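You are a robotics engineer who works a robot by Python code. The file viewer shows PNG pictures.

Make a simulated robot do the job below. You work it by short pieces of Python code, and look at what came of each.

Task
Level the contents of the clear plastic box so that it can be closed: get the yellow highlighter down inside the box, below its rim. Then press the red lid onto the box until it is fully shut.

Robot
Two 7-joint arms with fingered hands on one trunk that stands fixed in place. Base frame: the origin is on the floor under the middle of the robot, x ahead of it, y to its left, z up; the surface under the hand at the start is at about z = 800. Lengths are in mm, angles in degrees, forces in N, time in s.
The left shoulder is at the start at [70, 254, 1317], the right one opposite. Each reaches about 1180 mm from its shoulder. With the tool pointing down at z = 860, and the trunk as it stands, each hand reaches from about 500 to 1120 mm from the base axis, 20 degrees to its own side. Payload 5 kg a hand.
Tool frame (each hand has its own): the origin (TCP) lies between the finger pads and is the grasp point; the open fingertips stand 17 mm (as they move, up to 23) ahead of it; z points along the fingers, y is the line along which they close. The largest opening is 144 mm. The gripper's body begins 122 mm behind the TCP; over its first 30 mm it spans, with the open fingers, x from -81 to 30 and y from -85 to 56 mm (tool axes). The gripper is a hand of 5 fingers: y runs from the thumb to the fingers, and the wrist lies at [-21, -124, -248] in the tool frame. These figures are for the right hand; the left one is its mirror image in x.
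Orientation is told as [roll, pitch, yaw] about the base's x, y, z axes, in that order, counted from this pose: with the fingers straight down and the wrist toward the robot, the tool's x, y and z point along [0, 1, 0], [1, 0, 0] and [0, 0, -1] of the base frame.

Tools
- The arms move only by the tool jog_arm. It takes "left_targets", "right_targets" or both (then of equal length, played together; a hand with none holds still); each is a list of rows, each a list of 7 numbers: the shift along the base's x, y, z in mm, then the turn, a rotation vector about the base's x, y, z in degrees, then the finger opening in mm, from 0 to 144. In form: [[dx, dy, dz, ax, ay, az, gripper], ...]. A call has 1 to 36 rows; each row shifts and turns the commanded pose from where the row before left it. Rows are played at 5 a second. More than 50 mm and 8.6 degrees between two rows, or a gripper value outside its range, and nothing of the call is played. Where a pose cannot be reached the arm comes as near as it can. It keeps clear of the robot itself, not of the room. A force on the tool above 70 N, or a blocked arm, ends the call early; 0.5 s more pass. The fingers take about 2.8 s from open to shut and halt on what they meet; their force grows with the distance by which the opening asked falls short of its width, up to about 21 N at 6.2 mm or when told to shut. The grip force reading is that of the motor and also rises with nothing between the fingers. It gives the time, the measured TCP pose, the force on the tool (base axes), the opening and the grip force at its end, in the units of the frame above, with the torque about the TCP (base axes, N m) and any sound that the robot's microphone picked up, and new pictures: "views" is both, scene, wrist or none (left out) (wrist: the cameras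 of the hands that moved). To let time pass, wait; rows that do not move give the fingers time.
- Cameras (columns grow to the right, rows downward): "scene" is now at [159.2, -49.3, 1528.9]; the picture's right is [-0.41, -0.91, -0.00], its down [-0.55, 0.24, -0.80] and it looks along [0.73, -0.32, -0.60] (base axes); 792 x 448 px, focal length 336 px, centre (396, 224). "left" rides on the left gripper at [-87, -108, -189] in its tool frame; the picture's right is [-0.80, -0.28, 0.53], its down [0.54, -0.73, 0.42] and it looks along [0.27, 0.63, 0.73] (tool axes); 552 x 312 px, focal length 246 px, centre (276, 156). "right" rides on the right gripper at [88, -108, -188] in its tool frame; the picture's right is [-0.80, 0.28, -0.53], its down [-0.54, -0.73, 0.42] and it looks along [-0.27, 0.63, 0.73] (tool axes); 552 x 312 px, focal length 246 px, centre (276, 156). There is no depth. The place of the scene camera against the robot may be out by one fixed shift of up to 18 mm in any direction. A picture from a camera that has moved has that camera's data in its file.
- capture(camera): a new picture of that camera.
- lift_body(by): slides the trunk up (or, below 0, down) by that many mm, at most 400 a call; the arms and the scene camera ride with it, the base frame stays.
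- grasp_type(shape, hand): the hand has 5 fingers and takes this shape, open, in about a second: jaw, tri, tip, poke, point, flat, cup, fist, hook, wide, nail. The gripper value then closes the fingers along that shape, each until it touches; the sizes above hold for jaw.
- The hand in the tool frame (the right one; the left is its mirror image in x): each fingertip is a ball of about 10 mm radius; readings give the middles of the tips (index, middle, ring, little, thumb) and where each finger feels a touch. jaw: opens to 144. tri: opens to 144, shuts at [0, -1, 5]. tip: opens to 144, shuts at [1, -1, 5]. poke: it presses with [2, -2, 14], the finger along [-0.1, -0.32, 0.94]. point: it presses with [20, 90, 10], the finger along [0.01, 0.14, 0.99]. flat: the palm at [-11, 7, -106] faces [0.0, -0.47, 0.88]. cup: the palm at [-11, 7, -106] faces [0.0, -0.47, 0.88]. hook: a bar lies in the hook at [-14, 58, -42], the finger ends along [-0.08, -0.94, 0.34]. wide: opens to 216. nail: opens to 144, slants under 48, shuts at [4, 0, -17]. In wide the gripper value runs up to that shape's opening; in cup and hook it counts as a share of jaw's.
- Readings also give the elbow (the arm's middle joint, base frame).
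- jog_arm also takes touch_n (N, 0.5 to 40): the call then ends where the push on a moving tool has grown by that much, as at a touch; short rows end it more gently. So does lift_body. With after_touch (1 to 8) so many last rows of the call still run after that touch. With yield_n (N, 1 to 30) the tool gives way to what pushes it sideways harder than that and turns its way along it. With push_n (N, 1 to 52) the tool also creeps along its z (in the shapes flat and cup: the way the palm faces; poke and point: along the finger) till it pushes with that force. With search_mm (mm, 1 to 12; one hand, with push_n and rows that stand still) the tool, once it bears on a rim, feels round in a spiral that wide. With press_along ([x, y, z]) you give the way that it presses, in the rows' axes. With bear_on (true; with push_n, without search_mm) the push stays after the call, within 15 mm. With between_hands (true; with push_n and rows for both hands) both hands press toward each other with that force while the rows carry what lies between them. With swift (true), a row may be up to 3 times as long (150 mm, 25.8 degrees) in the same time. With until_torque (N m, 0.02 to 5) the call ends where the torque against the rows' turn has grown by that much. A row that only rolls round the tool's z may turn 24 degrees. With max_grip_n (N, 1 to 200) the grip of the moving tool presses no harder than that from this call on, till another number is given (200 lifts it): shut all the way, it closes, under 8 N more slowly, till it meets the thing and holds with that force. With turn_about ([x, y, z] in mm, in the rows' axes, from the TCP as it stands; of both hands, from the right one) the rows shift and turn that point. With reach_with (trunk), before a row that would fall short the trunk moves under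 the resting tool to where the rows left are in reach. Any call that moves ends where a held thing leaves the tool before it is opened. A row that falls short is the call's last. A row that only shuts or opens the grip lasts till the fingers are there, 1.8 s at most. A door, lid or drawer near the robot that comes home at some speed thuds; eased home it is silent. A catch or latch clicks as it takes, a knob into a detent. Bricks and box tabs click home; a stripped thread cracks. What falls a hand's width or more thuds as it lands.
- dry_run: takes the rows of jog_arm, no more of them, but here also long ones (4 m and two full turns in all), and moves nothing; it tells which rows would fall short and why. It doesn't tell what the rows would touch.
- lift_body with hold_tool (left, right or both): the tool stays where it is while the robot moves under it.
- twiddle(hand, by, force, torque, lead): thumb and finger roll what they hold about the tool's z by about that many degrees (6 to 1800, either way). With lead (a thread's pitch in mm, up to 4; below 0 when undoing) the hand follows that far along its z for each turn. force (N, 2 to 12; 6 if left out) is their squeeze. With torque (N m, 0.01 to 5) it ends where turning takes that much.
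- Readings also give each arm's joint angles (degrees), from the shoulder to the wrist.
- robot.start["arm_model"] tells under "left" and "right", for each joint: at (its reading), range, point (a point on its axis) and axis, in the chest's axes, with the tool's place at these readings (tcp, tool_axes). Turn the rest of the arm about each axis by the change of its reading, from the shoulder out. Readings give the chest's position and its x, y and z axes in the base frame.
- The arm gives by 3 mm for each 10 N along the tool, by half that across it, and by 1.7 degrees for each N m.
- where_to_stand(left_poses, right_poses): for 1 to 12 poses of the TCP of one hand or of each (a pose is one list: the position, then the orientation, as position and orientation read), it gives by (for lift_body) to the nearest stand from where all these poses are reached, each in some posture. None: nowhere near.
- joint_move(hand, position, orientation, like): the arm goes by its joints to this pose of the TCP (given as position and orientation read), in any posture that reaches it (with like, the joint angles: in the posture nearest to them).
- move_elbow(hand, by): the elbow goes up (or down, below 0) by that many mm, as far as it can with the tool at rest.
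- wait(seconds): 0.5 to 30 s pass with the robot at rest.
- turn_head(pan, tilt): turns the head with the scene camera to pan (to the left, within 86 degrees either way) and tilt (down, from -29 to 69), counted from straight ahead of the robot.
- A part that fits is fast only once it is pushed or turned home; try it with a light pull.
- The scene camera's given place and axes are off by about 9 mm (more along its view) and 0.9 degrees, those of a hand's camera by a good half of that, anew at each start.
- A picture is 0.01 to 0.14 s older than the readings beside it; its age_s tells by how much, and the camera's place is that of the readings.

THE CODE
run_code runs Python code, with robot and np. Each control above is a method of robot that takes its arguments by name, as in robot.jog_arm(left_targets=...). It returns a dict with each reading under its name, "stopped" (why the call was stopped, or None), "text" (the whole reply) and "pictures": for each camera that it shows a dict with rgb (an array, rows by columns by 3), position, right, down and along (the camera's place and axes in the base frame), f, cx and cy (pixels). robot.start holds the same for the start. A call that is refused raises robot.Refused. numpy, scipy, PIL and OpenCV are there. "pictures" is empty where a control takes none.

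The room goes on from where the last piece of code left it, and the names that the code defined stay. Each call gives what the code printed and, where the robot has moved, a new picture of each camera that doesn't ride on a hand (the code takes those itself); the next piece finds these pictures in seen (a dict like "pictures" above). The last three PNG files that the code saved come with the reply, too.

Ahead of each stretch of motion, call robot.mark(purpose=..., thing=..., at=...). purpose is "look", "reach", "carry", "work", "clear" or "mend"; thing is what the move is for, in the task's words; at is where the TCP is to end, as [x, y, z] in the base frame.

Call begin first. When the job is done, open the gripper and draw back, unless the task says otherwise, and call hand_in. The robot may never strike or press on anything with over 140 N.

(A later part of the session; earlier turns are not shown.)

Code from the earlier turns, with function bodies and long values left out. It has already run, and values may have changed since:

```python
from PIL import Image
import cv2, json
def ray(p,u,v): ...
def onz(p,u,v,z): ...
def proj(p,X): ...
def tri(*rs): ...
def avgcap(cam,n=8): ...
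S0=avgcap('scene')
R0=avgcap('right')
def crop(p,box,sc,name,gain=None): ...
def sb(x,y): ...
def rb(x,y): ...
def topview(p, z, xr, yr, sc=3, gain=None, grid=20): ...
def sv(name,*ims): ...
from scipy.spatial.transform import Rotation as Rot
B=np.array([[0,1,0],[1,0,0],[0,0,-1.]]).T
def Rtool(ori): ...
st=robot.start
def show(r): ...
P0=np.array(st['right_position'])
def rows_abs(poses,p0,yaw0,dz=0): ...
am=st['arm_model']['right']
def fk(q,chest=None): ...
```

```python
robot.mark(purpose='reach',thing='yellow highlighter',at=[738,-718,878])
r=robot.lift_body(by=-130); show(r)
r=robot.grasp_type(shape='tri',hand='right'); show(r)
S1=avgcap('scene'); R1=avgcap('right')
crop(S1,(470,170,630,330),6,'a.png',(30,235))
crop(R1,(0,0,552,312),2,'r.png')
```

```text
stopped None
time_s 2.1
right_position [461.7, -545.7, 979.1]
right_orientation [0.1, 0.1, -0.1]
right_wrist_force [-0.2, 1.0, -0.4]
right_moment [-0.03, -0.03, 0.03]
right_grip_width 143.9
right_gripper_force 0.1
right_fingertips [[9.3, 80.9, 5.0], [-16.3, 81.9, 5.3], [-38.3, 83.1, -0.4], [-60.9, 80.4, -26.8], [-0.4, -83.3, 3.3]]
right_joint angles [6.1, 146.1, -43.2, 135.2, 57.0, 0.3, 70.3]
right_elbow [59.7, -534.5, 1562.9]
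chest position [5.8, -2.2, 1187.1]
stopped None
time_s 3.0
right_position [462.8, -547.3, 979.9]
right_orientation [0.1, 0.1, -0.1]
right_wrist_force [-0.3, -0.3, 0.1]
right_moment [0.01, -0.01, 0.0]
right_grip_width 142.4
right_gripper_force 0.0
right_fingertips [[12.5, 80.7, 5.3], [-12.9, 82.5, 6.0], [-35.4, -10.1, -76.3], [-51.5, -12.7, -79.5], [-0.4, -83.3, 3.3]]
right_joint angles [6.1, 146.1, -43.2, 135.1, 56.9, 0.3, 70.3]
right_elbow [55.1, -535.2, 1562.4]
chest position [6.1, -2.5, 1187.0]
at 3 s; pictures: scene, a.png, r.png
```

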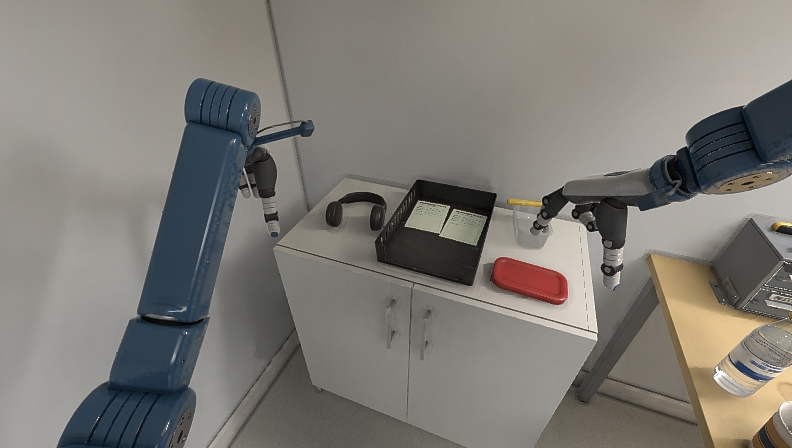

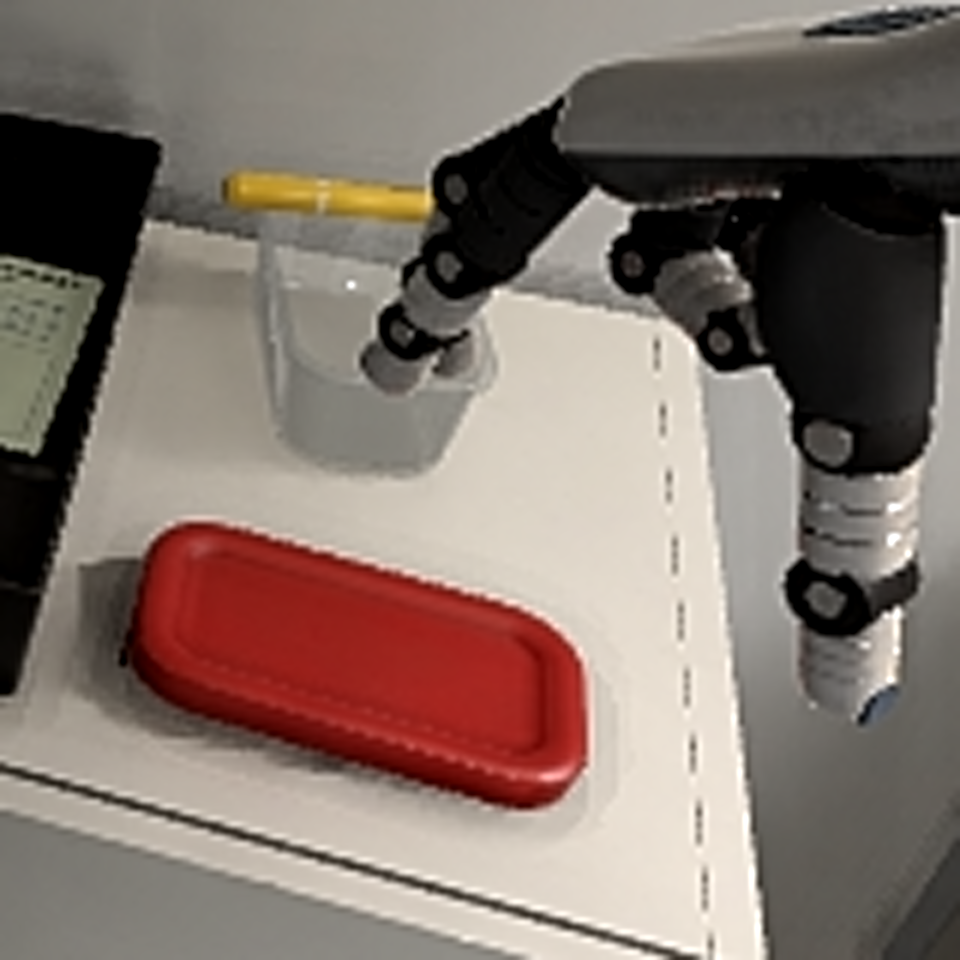

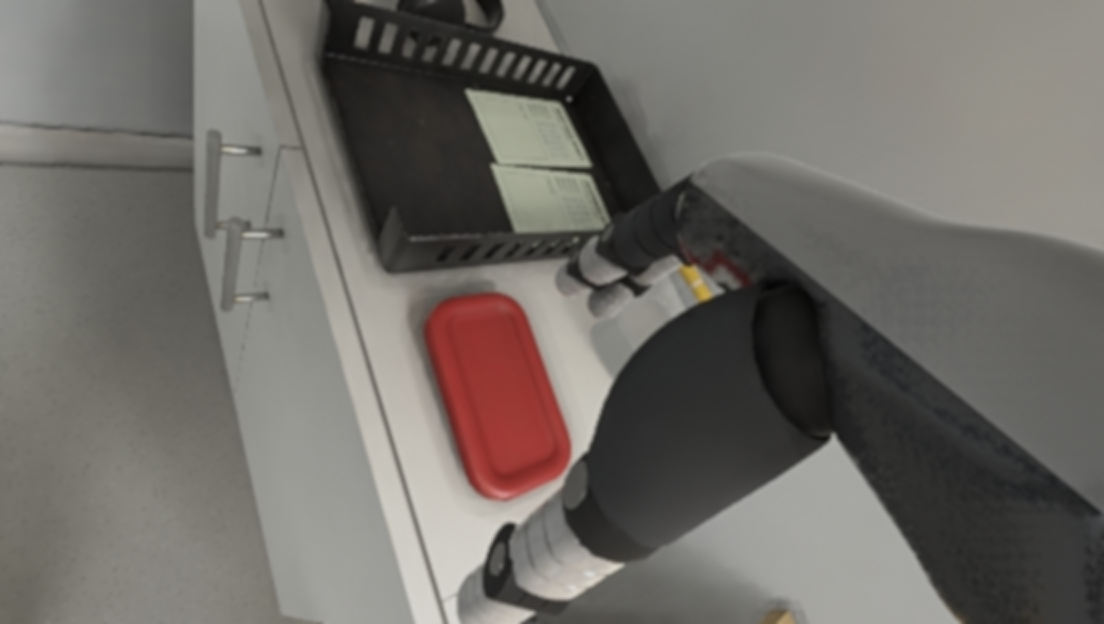

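```python
def c2(box,sc): return lambda x,y:(box[0]+(x+.5)/sc-.5,box[1]+(y+.5)/sc-.5)
s0=c2((485,222),12); s1=c2((470,170),6)
print('band',tri(ray(S0,*s0(355,190)),ray(S1,*s1(322,195))))
print('band R',tri(ray(R0,*c2((170,140),6)(845,155)),ray(R1,*c2((0,0),2)(696,283))))
print('band all',tri(ray(S0,*s0(355,190)),ray(S1,*s1(322,195)),ray(R0,*c2((170,140),6)(845,155)),ray(R1,*c2((0,0),2)(696,283))))
print('left end',tri(ray(S0,*s0(175,180)),ray(S1,*s1(225,189))))
for uv in [c2((540,230),4)(190,708),c2((540,230),4)(478,805)]:
    X=onz(S0,*uv,0); print('floor',X,X[0]-X[1])
crop(S1,(560,330,720,448),6,'a.png',(30,200))
crop(S0,(560,330,720,448),6,'b.png',(30,200))
crop(S1,(240,0,400,260),4,'c.png',(60,200))
```

```text
band (array([ 748.2, -710.9,  869.8]), [0.4, 0.4])
band R (array([ 759.8, -712.2,  869.7]), [0.7, 0.7])
band all (array([ 744.5, -704.1,  878.5]), [3.3, 3.9, 5.3, 1.7])
left end (array([ 766.7, -667.2,  873.8]), [0.4, 0.4])
floor [  454.9 -1099.      0. ] 1553.9073842550902
floor [  262.2 -1292.8    -0. ] 1554.92443829416
at 3 s; pictures: a.png, b.png, c.png
```

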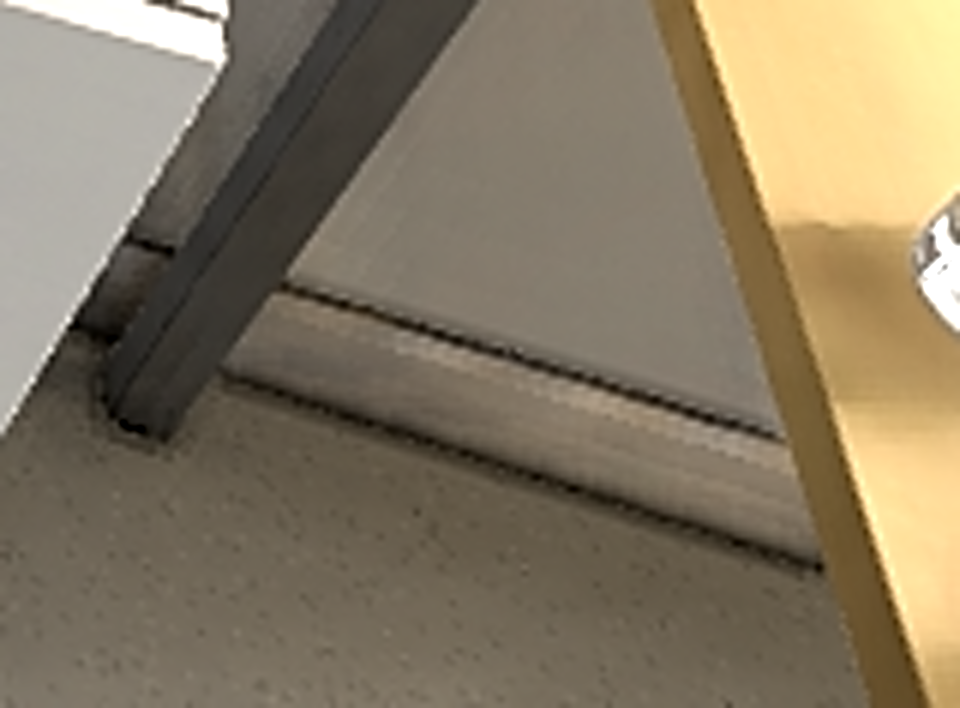

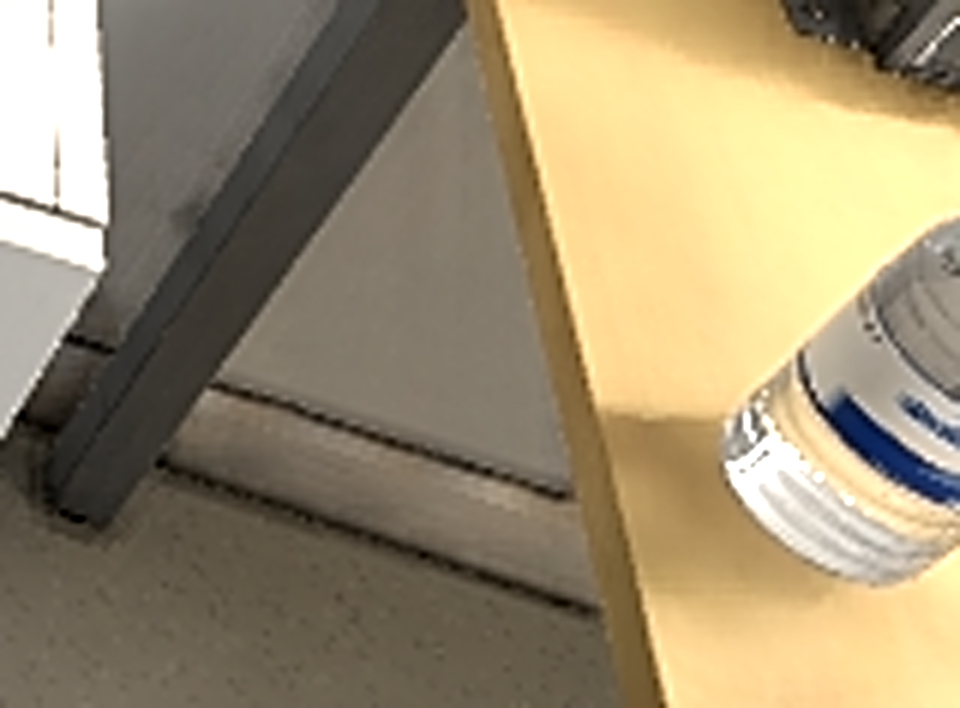

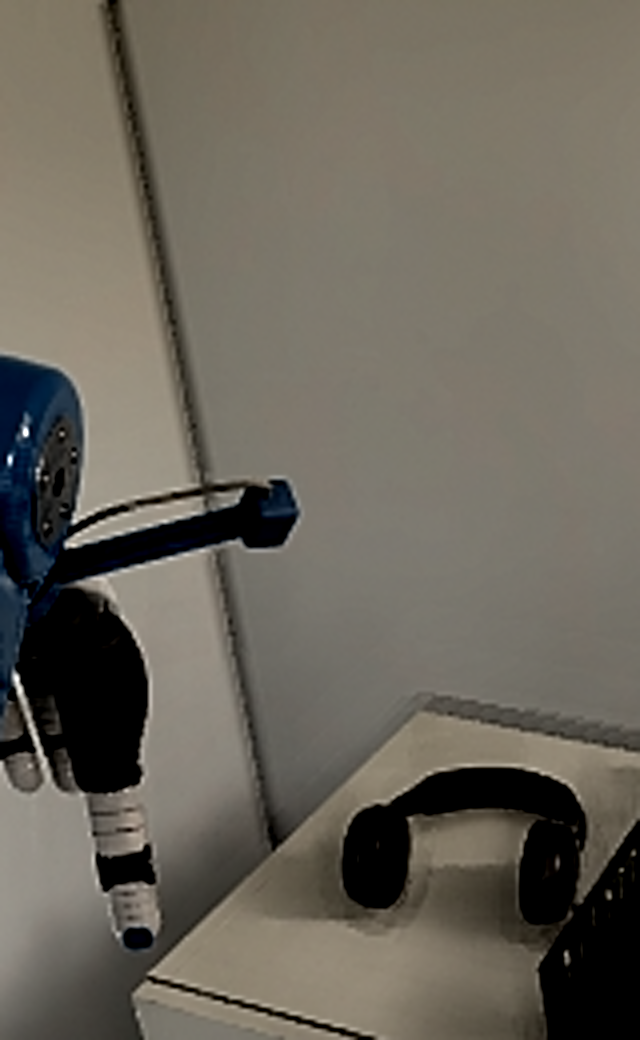

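```python
cur=r
def pose(r): return np.array(r['right_position'],float),Rot.from_euler('xyz',r['right_orientation'],degrees=True)
def path(wps,g0,start=None,step=35,astep=6.5,ease=True,nmin=1):
    # wps: list of (pos, ori, grip); smooth run through the waypoints
    p,Rr=pose(cur) if start is None else start
    P=[p];Rs=[Rr];G=[g0]
    for w in wps: P.append(np.array(w[0],float));Rs.append(Rot.from_euler('xyz',w[1],degrees=True));G.append(w[2])
    L=[max(np.linalg.norm(P[i+1]-P[i])/step,np.degrees((Rs[i+1]*Rs[i].inv()).magnitude())/astep,abs(G[i+1]-G[i])/10,1e-3) for i in range(len(wps))]
    T=np.concatenate([[0],np.cumsum(L)]); n=max(nmin,int(np.ceil(T[-1]*(1.15 if ease else 1))))
    s=np.linspace(0,1,n+1)
    if ease and n>3:
        v=np.ones(n); v[0]=.55; v[-1]=.45
        if n>7: v[-2]=.8
        s=np.concatenate([[0],np.cumsum(v)])/v.sum()
    t=np.clip(s*T[-1],0,T[-1])
    from scipy.spatial.transform import Slerp
    from scipy.interpolate import PchipInterpolator
    Pi=PchipInterpolator(T,np.array(P))(t); Ri=Slerp(T,Rot.concatenate(Rs))(t); Gi=np.interp(t,T,G)
    rows=[[float(x) for x in list(Pi[i+1]-Pi[i])+list((Ri[i+1]*Ri[i].inv()).as_rotvec(degrees=True))+[Gi[i+1]]] for i in range(n)]
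    return rows
def go(rows,**k):
    global cur
    cur=robot.jog_arm(right_targets=rows,**k); show(cur)
    for line in cur['text'].split('\n'):
        if any(w in line for w in ('sound','touch','short','heard','click')): print('  >>',line)
    return cur
rows=path([((715,-700,945),(0,-12,-33),45)],142)
print(len(rows),robot.dry_run(right_targets=rows)['text'])
go(rows)
S2=avgcap('scene'); R2=avgcap('right'); st2=cur
crop(S2,(470,130,630,290),6,'a.png',(30,235))
crop(R2,(0,0,552,312),2,'r.png')
crop(R2,(140,150,340,312),5,'r2.png',(50,220))
```

```text
12 every row is in reach
right fingertips at the last pose, as now bent (base frame): [[788.0, -731.0, 957.0], [775.0, -753.0, 957.0], [673.0, -713.0, 1018.0], [661.0, -725.0, 1020.0], [646.0, -654.0, 925.0]]
stopped None
time_s 6.7
right_position [714.1, -698.4, 945.3]
right_orientation [0.1, -12.0, -32.8]
right_wrist_force [-1.0, -0.3, -0.3]
right_moment [-0.01, -0.01, 0.02]
right_grip_width 43.3
right_gripper_force 0.1
right_fingertips [[12.0, 32.5, 5.8], [-12.5, 32.4, 5.7], [-36.0, -9.7, -77.6], [-52.2, -12.3, -87.9], [-0.3, -32.7, 4.1]]
right_joint angles [-19.4, 117.2, -5.1, 105.1, 49.5, -38.0, 89.1]
right_elbow [173.5, -670.8, 1374.0]
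chest position [4.9, -5.0, 1186.5]
at 7 s; pictures: scene, a.png, r.png, r2.png
```

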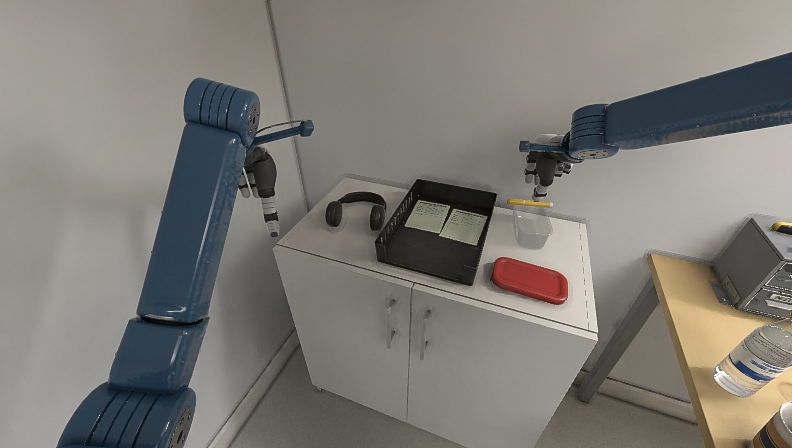

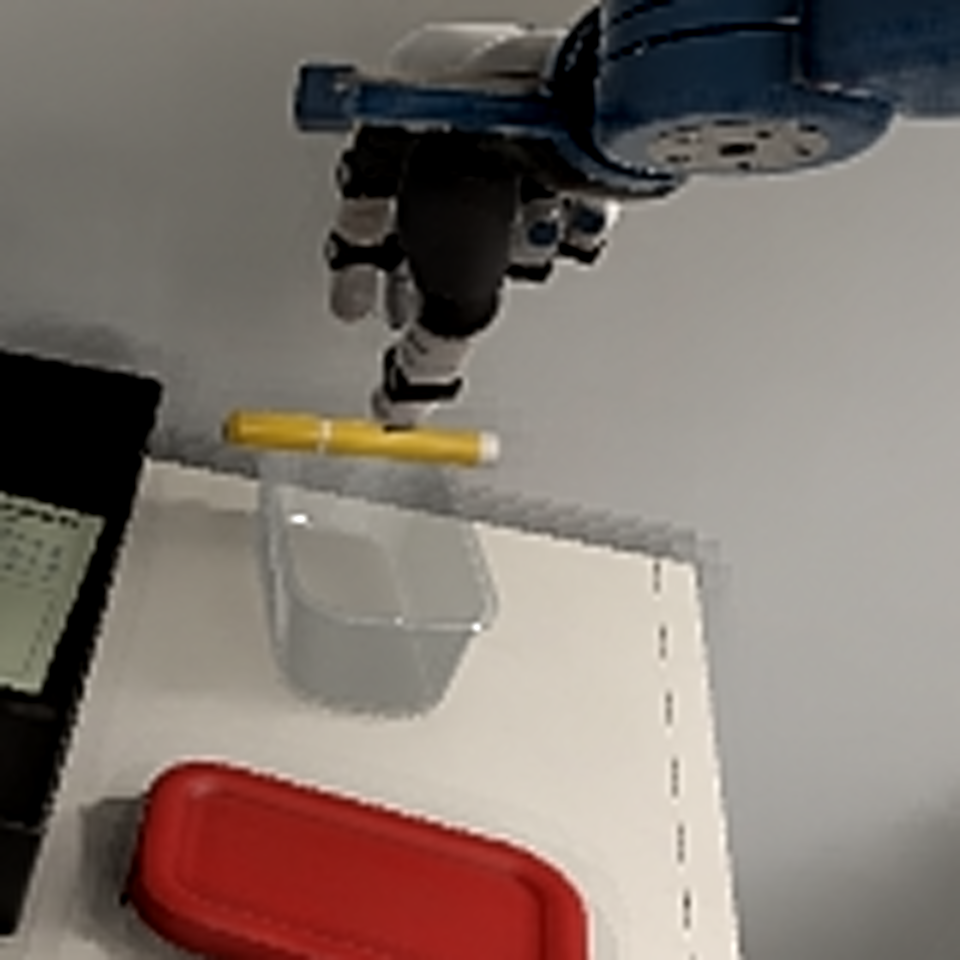

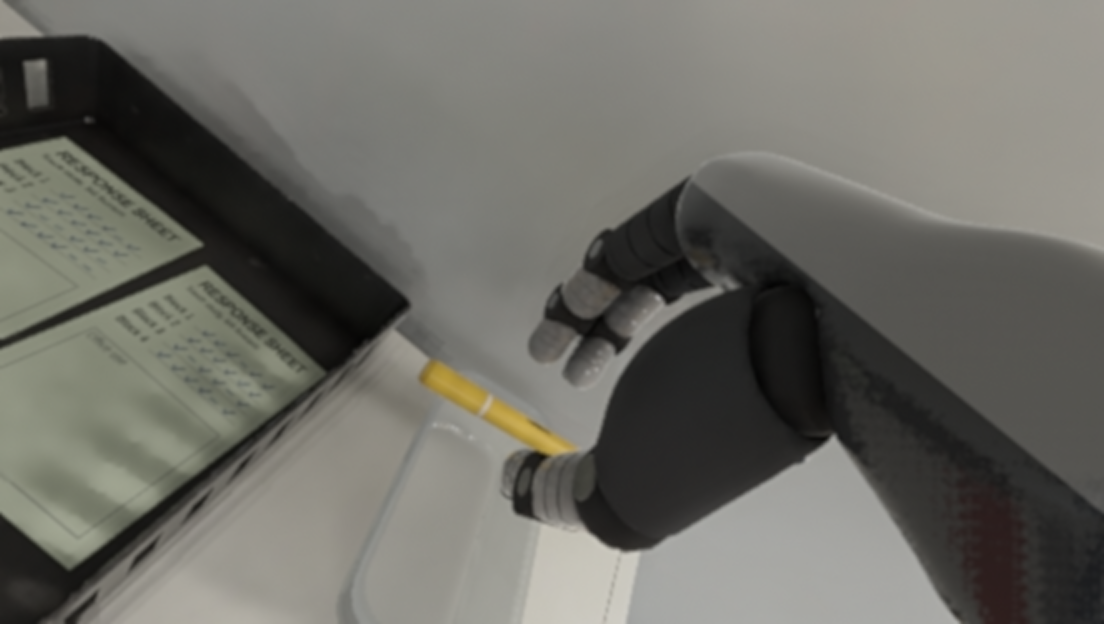

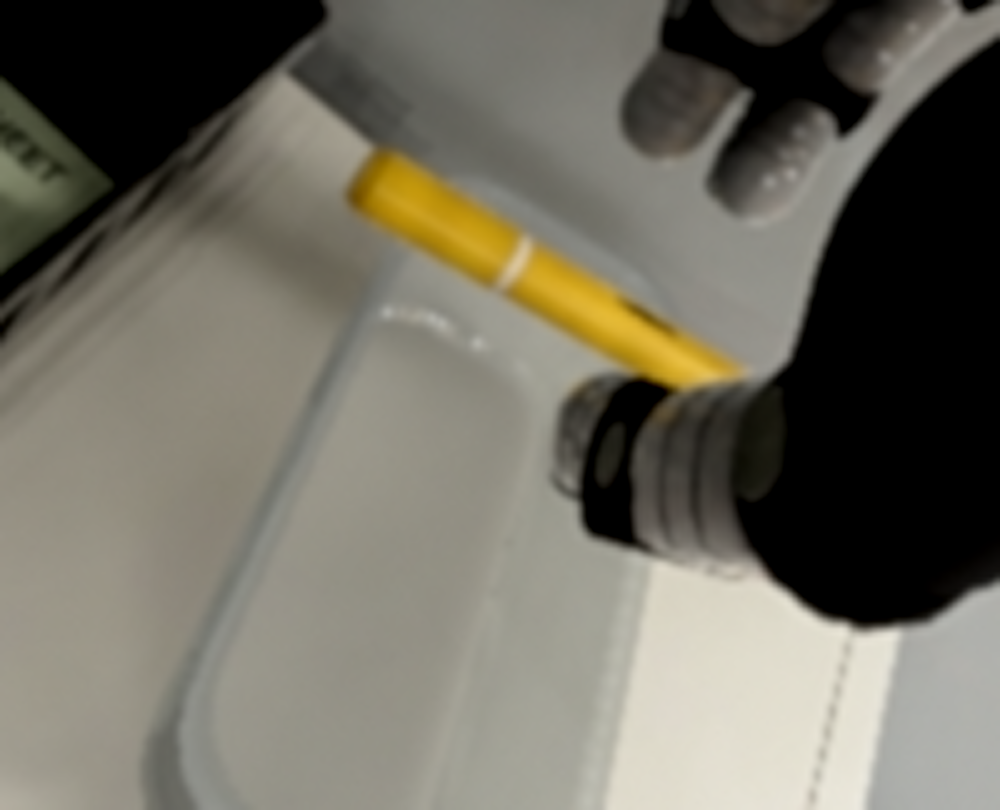

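```python
def tile(p,uv,half=10,sc=12,gain=None,marks=()):
    u0,v0=int(round(uv[0]))-half,int(round(uv[1]))-half
    n=2*half+1
    gx,gy=np.meshgrid(u0-.5+(np.arange(n*sc)+.5)/sc,v0-.5+(np.arange(n*sc)+.5)/sc)
    a=cv2.remap(np.asarray(p['rgb'],np.float32),gx.astype(np.float32),gy.astype(np.float32),cv2.INTER_CUBIC)
    if gain: a=(a-gain[0])*255/(gain[1]-gain[0])
    a=np.ascontiguousarray(np.clip(a,0,255).astype(np.uint8))
    for m in [uv]+list(marks):
        c=(int((m[0]-u0+.5)*sc),int((m[1]-v0+.5)*sc)); cv2.drawMarker(a,c,(255,0,0),cv2.MARKER_CROSS,9,1)
    return a
def tippos(r,i):
    return np.array(r['right_position'])+Rtool(r['right_orientation'])@np.array(r['right_fingertips'][i])
crop(R2,(0,0,230,312),4,'a.png',(10,200))
crop(S2,(395,170,505,260),10,'b.png',(10,220))
crop(R1,(150,0,340,150),6,'c.png',(10,220))
for i in (0,1,4): print(i,proj(R2,tippos(st2,i)),proj(S2,tippos(st2,i)))
```

```text
0 [272.5 177.3] [528.5 178.7]
1 [291.1 189.4] [537.9 179.4]
4 [262.8 242.2] [536.3 195.2]
at 7 s; pictures: a.png, b.png, c.png
```

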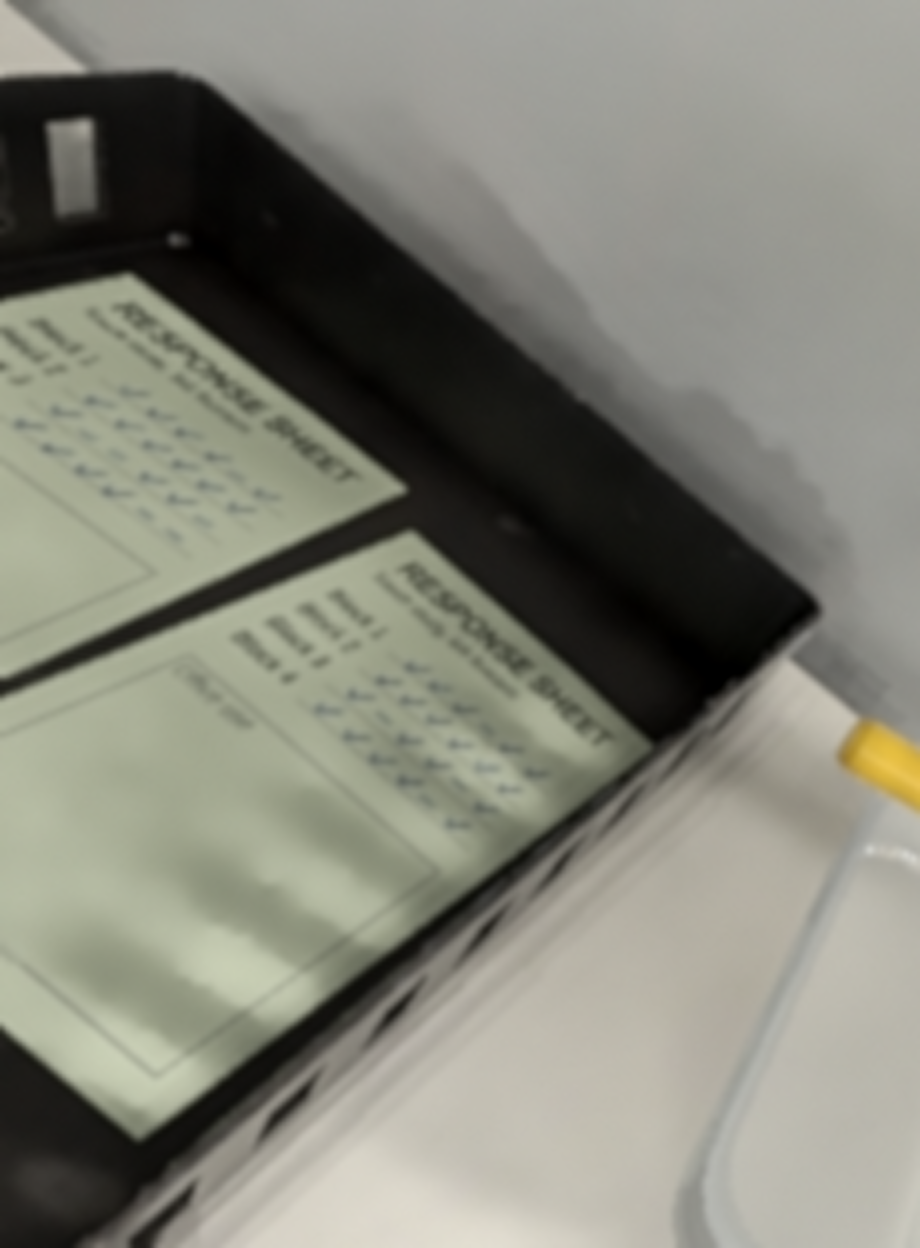

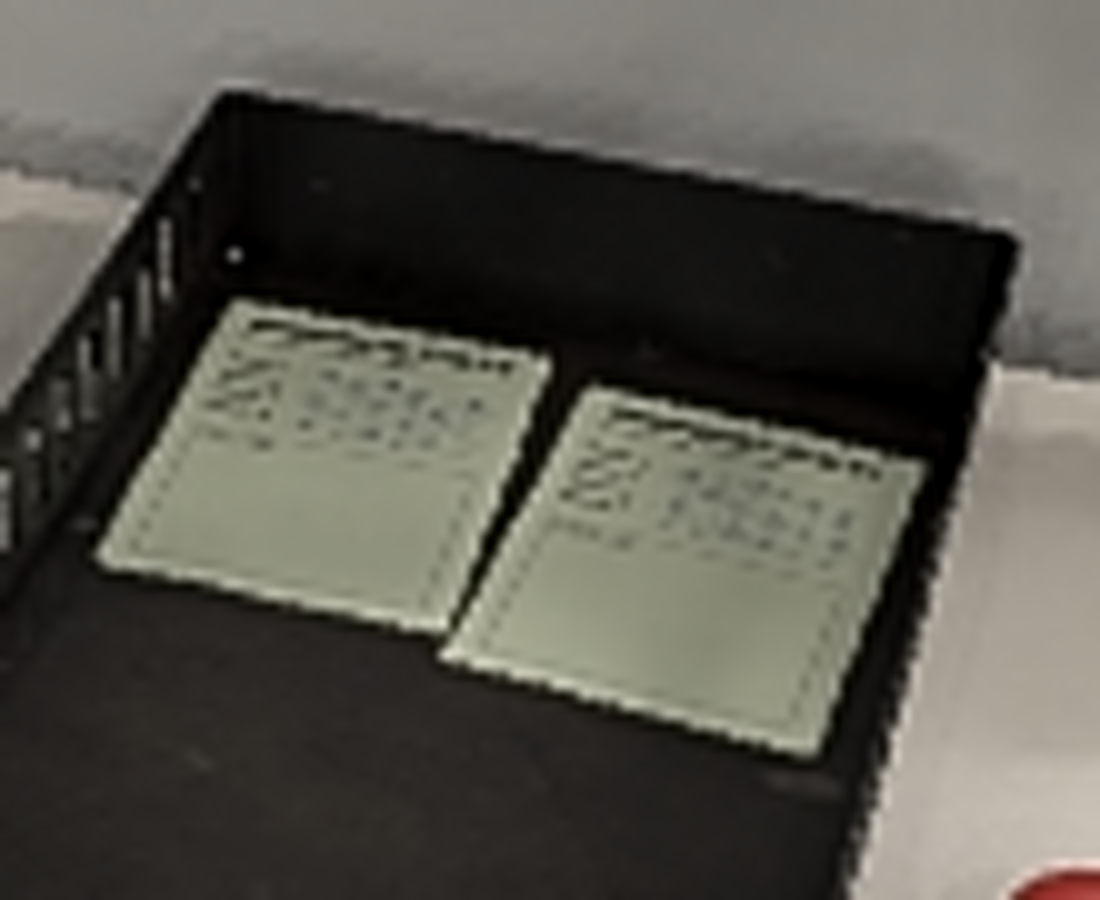

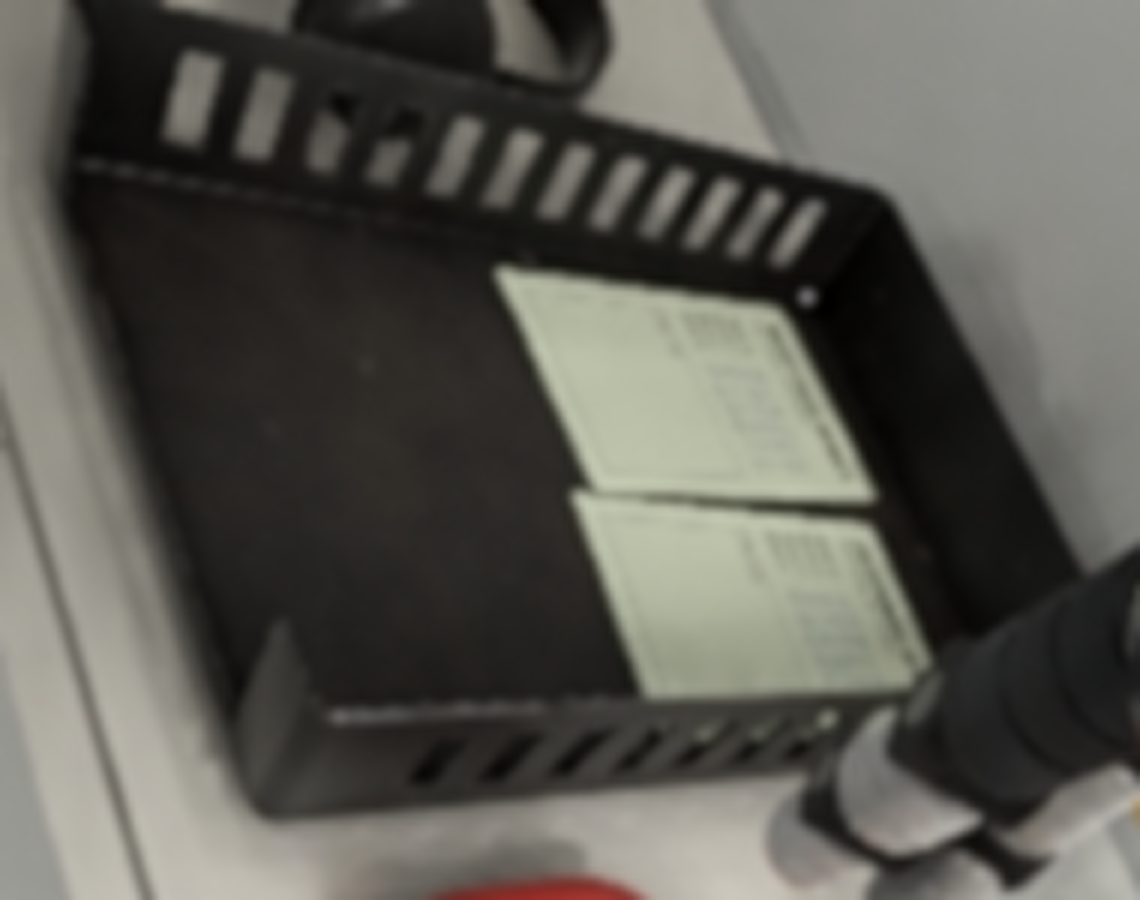

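```python
r2=c2((0,0),4); s2=c2((395,170),10); r1=c2((150,0),6); r2b=c2((140,150),5); s2b=c2((470,130),6); r0=c2((0,0),2); s0b=c2((270,190),4)
V=dict(S0=S0,S1=S1,S2=S2,R0=R0,R1=R1,R2=R2)
obs={
'p1tl':dict(R2=r2(131,272),S2=s2(236,298),R1=r1(780,305),R0=r0(516,164),S0=s0b(590,167)),
'p1tr':dict(R2=r2(410,490),S2=s2(555,355),R1=r1(880,500),R0=r0(542,224),S0=s0b(707,189)),
'p2tl':dict(R2=r2(413,529),S2=s2(587,385),R1=r1(872,520),R0=r0(540,230),S0=s0b(720,202)),
'p2tr':dict(R2=r2(654,746),S2=s2(931,460),S0=s0b(846,234)),
'p2br':dict(R2=r2(139,1141),S2=s2(818,757),S0=s0b(802,356)),
'p2bl':dict(S2=s2(438,657),R1=r1(570,489),R0=r0(446,228),S0=s0b(665,317)),
'p1bl':dict(S2=s2(94,563),R1=r1(495,266),R0=r0(428,162),S0=s0b(535,277)),
'band':dict(R2=r2b(516,262),S2=s2b(326,436),R1=r0(696,283),R0=c2((170,140),6)(845,155),S0=s0(355,190)),
}
rowsim=[]
for k,o in obs.items():
    rowsim.append(np.concatenate([tile(V[v],o[v],8,9) if v in o else np.zeros((153,153,3),np.uint8) for v in ('S0','S2','R0','R1','R2')],1))
Image.fromarray(np.concatenate(rowsim,0)).save('a.png')
st1=r
t=[tile(R2,proj(R2,tippos(st2,i)),16,9,(20,200)) for i in (0,1,4)]+[tile(R1,proj(R1,tippos(st1,i)),16,9,(20,200)) for i in (0,1)]
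t2=[tile(S2,proj(S2,tippos(st2,i)),8,17,(20,200)) for i in (0,1)]+[tile(S1,proj(S1,tippos(st1,i)),8,17,(20,200)) for i in (0,1,4)]
t2=[cv2.copyMakeBorder(x,0,8,0,8,0) for x in t2]
Image.fromarray(np.concatenate([np.concatenate(t,1),np.concatenate(t2,1)],0)).save('b.png')
print([proj(R1,tippos(st1,i)) for i in (0,1)],[proj(S1,tippos(st1,i)) for i in (0,1,4)])
```

```text
[array([285.1, 142.1]), array([302.1, 153.3])] [array([535.2, 228.3]), array([544. , 225.1]), array([609. , 278.8])]
at 7 s; pictures: a.png, b.png
```

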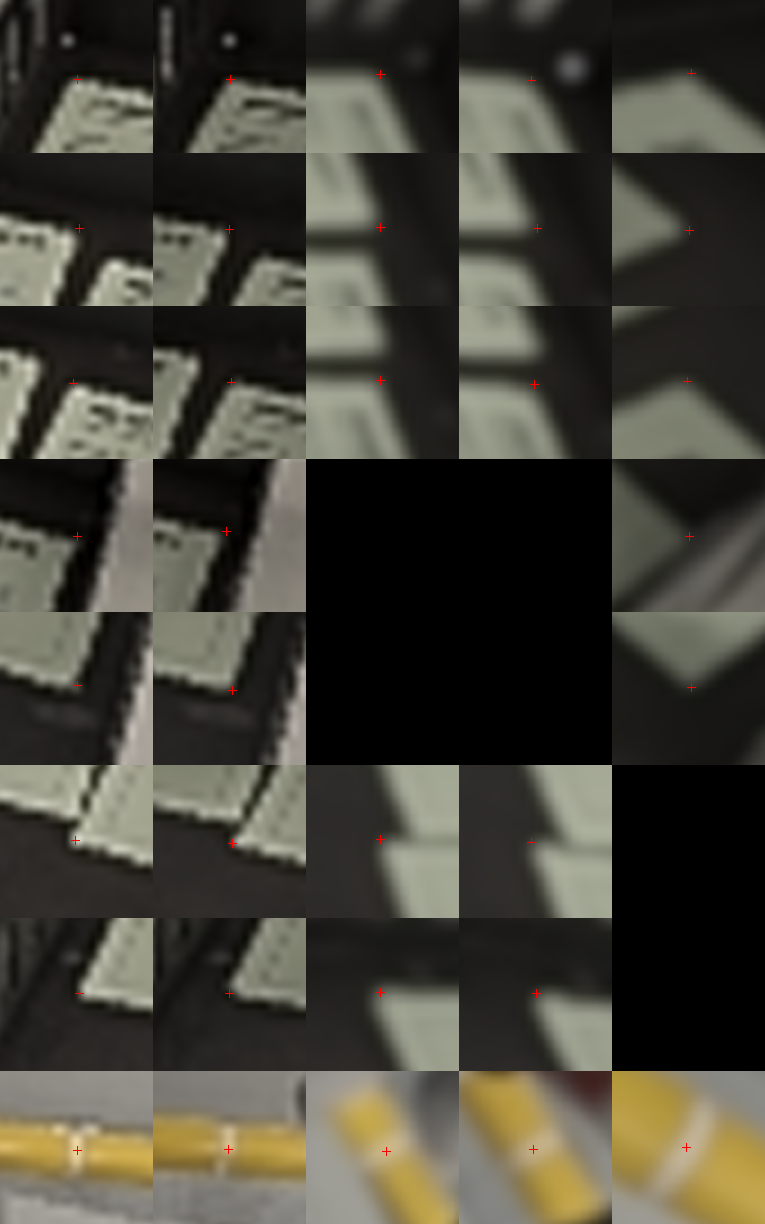

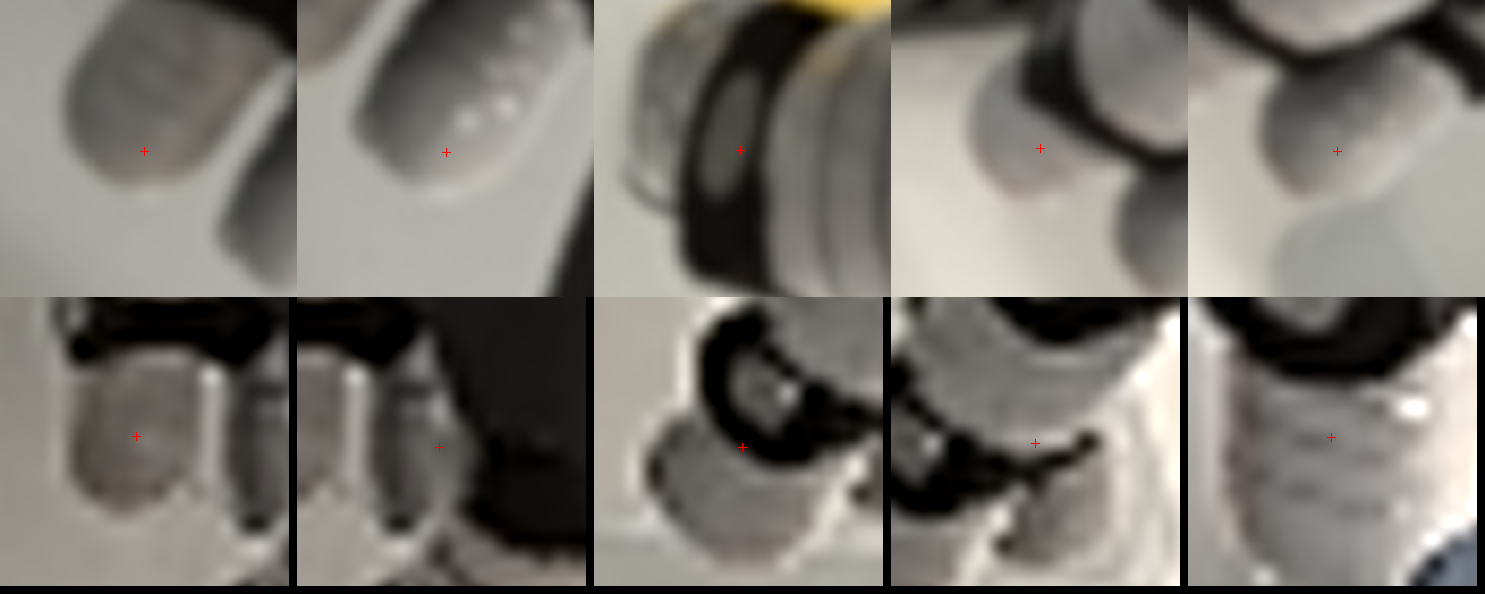

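```python
from scipy.optimize import least_squares
def corr(p,c):
    M=np.array([p['right'],p['down'],p['along']],float).T
    U,_,Vt=np.linalg.svd(M); M=U@Vt
    M2=M@Rot.from_rotvec(np.radians(c[3:6])).as_matrix()
    q=dict(p); q['position']=np.array(p['position'],float)+M@c[:3]; q['right'],q['down'],q['along']=M2.T
    return q
fixed=[('R2',tippos(st2,0),proj(R2,tippos(st2,0))+[-.4,-4.2],1.5),('R2',tippos(st2,1),proj(R2,tippos(st2,1))+[-2,-3.3],1.5),
 ('R1',tippos(st1,0),proj(R1,tippos(st1,0))+[-1.1,-2],1.5),('R1',tippos(st1,1),proj(R1,tippos(st1,1))+[-1.5,-2.3],1.5),
 ('S2',tippos(st2,0),proj(S2,tippos(st2,0))+[-.5,1.1],.7),('S1',tippos(st1,0),proj(S1,tippos(st1,0))+[-.4,2.8],1),('S1',tippos(st1,1),proj(S1,tippos(st1,1))+[.9,3.9],1),('S1',tippos(st1,4),proj(S1,tippos(st1,4))+[0,4.9],1.5)]
def BA(verbose=True):
    keys=list(obs)
    X0=[tri(*[ray(V[v],*uv) for v,uv in obs[k].items()])[0] for k in keys]
    def res(x):
        C={v:corr(V[v],x[:6] if v[0]=='S' else x[6:12]) for v in V}
        out=[x[:3]/7,x[3:6]/.6,x[6:9]/3.5,x[9:12]/.4]
        X=x[12:].reshape(-1,3)
        for k,Xk in zip(keys,X):
            for v,uv in obs[k].items(): out.append((proj(C[v],Xk)-uv)/(1.2 if k=='band' else .5))
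        for v,Xk,uv,s in fixed: out.append((proj(C[v],Xk)-uv)/s)
        zs=np.array([X[i][2] for i,k in enumerate(keys) if k[:2] in('p1','p2')]); out.append((zs-zs.mean())/.7)
        return np.concatenate(out)
    s=least_squares(res,np.concatenate([np.zeros(12),np.ravel(X0)]),loss='soft_l1')
    if verbose:
        print('cost',s.cost,len(s.fun)); print(np.round(s.x[:12],2).tolist())
        for k,X in zip(keys,s.x[12:].reshape(-1,3)): print(k,X)
        print(np.round(s.fun[12:],1))
        print('sd',np.sqrt(np.diag(np.linalg.inv(s.jac.T@s.jac)))[:15])
    return s.x[:6],s.x[6:12]
cS,cR=BA()
C={v:corr(V[v],cS if v[0]=='S' else cR) for v in V}
sv('a.png',topview(C['S2'],873,(660,820),(-810,-650),4.5,(50,220),10),topview(C['R2'],873,(660,820),(-810,-650),4.5,(50,200),10))
sv('b.png',topview(C['S2'],864,(590,800),(-790,-590),3.6,(70,220),10),topview(C['R2'],864,(590,800),(-790,-590),3.6,(100,190),10))
```

```text
cost 10.790452938491708 103
[2.74, -7.57, 4.93, -0.14, -0.02, 0.07, 1.31, 1.84, -1.53, -0.22, -0.01, -0.03]
p1tl [ 978.2 -494.3  805. ]
p1tr [ 906.3 -572.6  804.8]
p2tl [ 889.6 -574.   804.8]
p2tr [ 811.  -645.2  805. ]
p2br [ 710.  -535.1  805. ]
p2bl [ 788.4 -462.4  804.9]
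p1bl [ 868.8 -392.8  804.7]
band [ 753.9 -715.6  871.6]
[ 0.   0.3 -0.2  0.1  0.5 -0.3 -0.5  1.  -0.8 -0.8  0.2 -0.2  0.5  0.3
 -0.6 -0.6  0.1 -0.7  0.7  0.5 -0.2 -0.4  0.5 -0.5 -0.1  0.5 -0.5  0.7
  0.  -0.5  0.4  0.1 -0.6  0.3 -0.4  0.2  0.  -0.1 -0.  -0.1 -0.   0.6
  0.4  0.5 -0.1 -0.9  0.5  1.1 -0.8 -0.1  0.2  0.1  0.3 -1.  -0.5  0.3
  0.5 -0.2 -0.7  0.3 -0.4 -0.6  0.5  0.3  0.6  0.6 -0.1 -0.3 -0.5  0.9
  0.5  0.3 -0.  -0.3  0.2 -0.1  0.5  0.7  0.2 -0.1 -1.  -1.2  0.3 -0.7
  0.1 -0.1 -0.1  0.2  0.1  0.  -0.3]
sd [4.2 4.  4.1 0.2 0.2 0.3 1.2 1.2 2.8 0.2 0.2 0.2 3.8 2.6 3. ]
at 7 s; pictures: a.png, b.png
```

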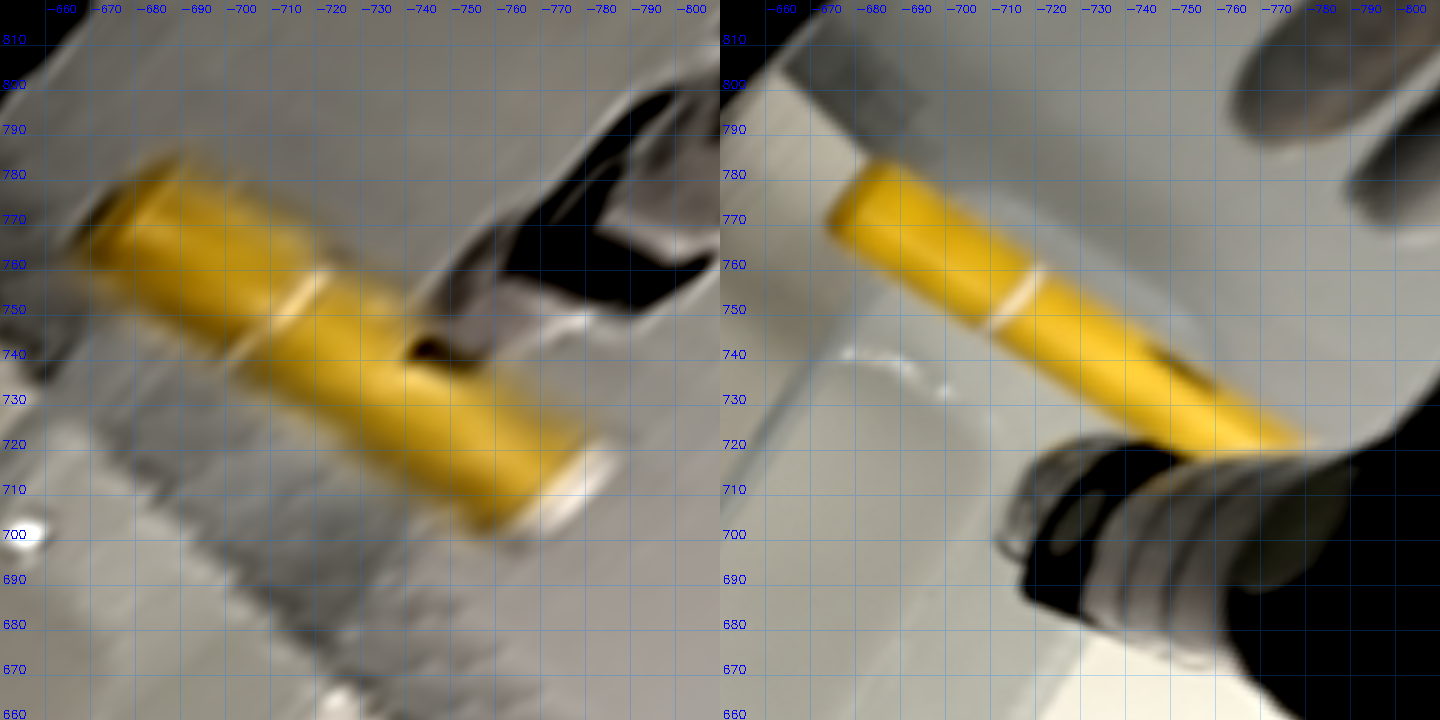

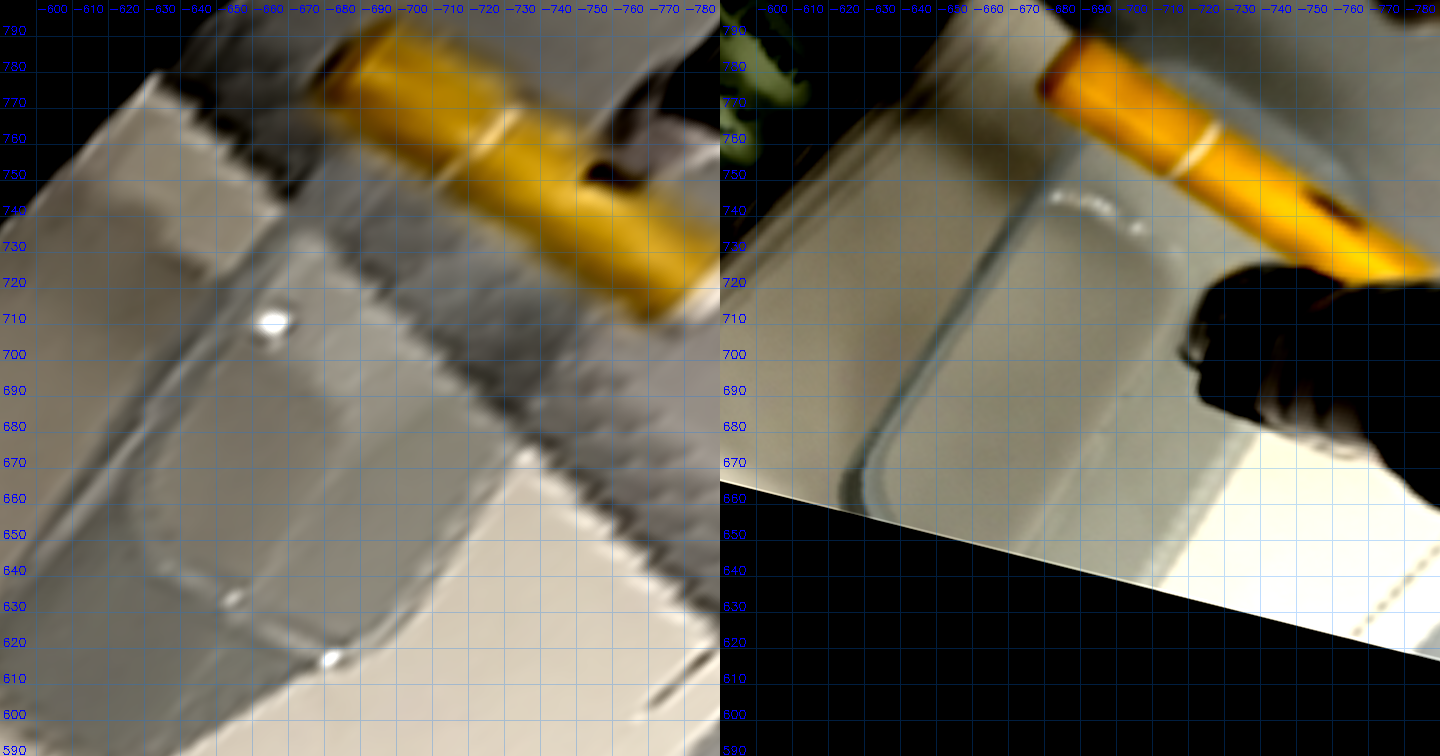

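```python
robot.mark(purpose='reach',thing='yellow highlighter',at=[743,-728,877])
rows=path([((738,-724,908),(0,-12,-34),40),((743,-728,880),(0,-12,-34),38)],45,step=16)
print(np.round(rows,1))
go(rows)
print(cur['text'])
def grab(n):
    V['S%d'%n]=avgcap('scene',6); V['R%d'%n]=avgcap('right',6); STS[n]=cur
    C['S%d'%n]=corr(V['S%d'%n],cS); C['R%d'%n]=corr(V['R%d'%n],cR)
    return C['S%d'%n],C['R%d'%n]
STS={1:st1,2:st2}
S3,R3=grab(3)
crop(S3,(490,160,580,260),10,'a.png',(30,235))
crop(R3,(170,130,370,312),5,'r2.png',(50,220))
sv('b.png',topview(C['R2'],872,(660,820),(-810,-650),4.5,(50,200),10),topview(R3,872,(660,820),(-810,-650),4.5,(50,200),10))
```

```text
[[  5.5  -6.2  -5.3  -0.    0.   -0.2  44.1]
 [  8.7  -9.6 -11.   -0.    0.   -0.4  42.6]
 [  6.6  -7.  -12.4  -0.    0.   -0.4  41. ]
 [  4.4  -4.  -13.5  -0.    0.   -0.2  39.6]
 [  3.   -2.5 -15.6   0.    0.    0.   38.5]
 [  0.7  -0.4  -7.5   0.    0.    0.   38. ]]
stopped None
time_s 8.4
right_position [742.4, -726.0, 879.2]
right_orientation [0.0, -12.0, -33.9]
right_wrist_force [0.4, -0.1, -0.7]
right_moment [0.04, -0.02, -0.03]
right_grip_width 39.1
right_gripper_force 0.0
right_fingertips [[12.2, 28.9, 6.5], [-11.3, 29.4, 4.4], [-36.0, -9.7, -77.6], [-51.3, -12.2, -87.7], [1.0, -29.7, 3.4]]
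right_joint angles [-35.0, 115.0, 4.6, 97.2, 44.3, -35.6, 92.8]
right_elbow [211.7, -676.8, 1330.1]
chest position [5.3, -5.1, 1186.5]
time_s: 8.4
left_position: [830.9, -48.9, 985.7]
left_orientation: [0.1, 0.1, 0.1]
left_wrist_force: [-0.6, 0.1, -0.5]
left_moment: [-0.01, -0.03, -0.04]
left_grip_width: 143.5
left_gripper_force: 0.0
left_shape: jaw
left_fingertips: [[-9.5, 80.5, 5.1], [16.0, 81.6, 5.7], [38.7, 82.1, 0.8], [61.2, 79.5, -26.2], [-0.3, -82.2, 2.9]]
left_joint angles: [53.6, -7.8, -26.7, 89.1, 0.6, -107.2, 28.0]
left_elbow: [459.6, 170.9, 938.3]
right_position: [742.4, -726.0, 879.2]
right_orientation: [0.0, -12.0, -33.9]
right_wrist_force: [0.4, -0.1, -0.7]
right_moment: [0.04, -0.02, -0.03]
right_grip_width: 39.1
right_gripper_force: 0.0
right_shape: tri
right_fingertips: [[12.2, 28.9, 6.5], [-11.3, 29.4, 4.4], [-36.0, -9.7, -77.6], [-51.3, -12.2, -87.7], [1.0, -29.7, 3.4]]
right_joint angles: [-35.0, 115.0, 4.6, 97.2, 44.3, -35.6, 92.8]
right_elbow: [211.7, -676.8, 1330.1]
right joints allow a turn about the tool's z of: [130.0, -120.0]
trunk travel left (down, up): [-285.0, 655.0]
chest position: [5.3, -5.1, 1186.5]
chest axes: [[1.0, 0.0, -0.0055], [0.0001, 1.0, 0.0033], [0.0055, -0.0033, 1.0]]
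head pan, tilt: [-24.0, 36.7]
at 8 s; pictures: scene, a.png, r2.png, b.png
```

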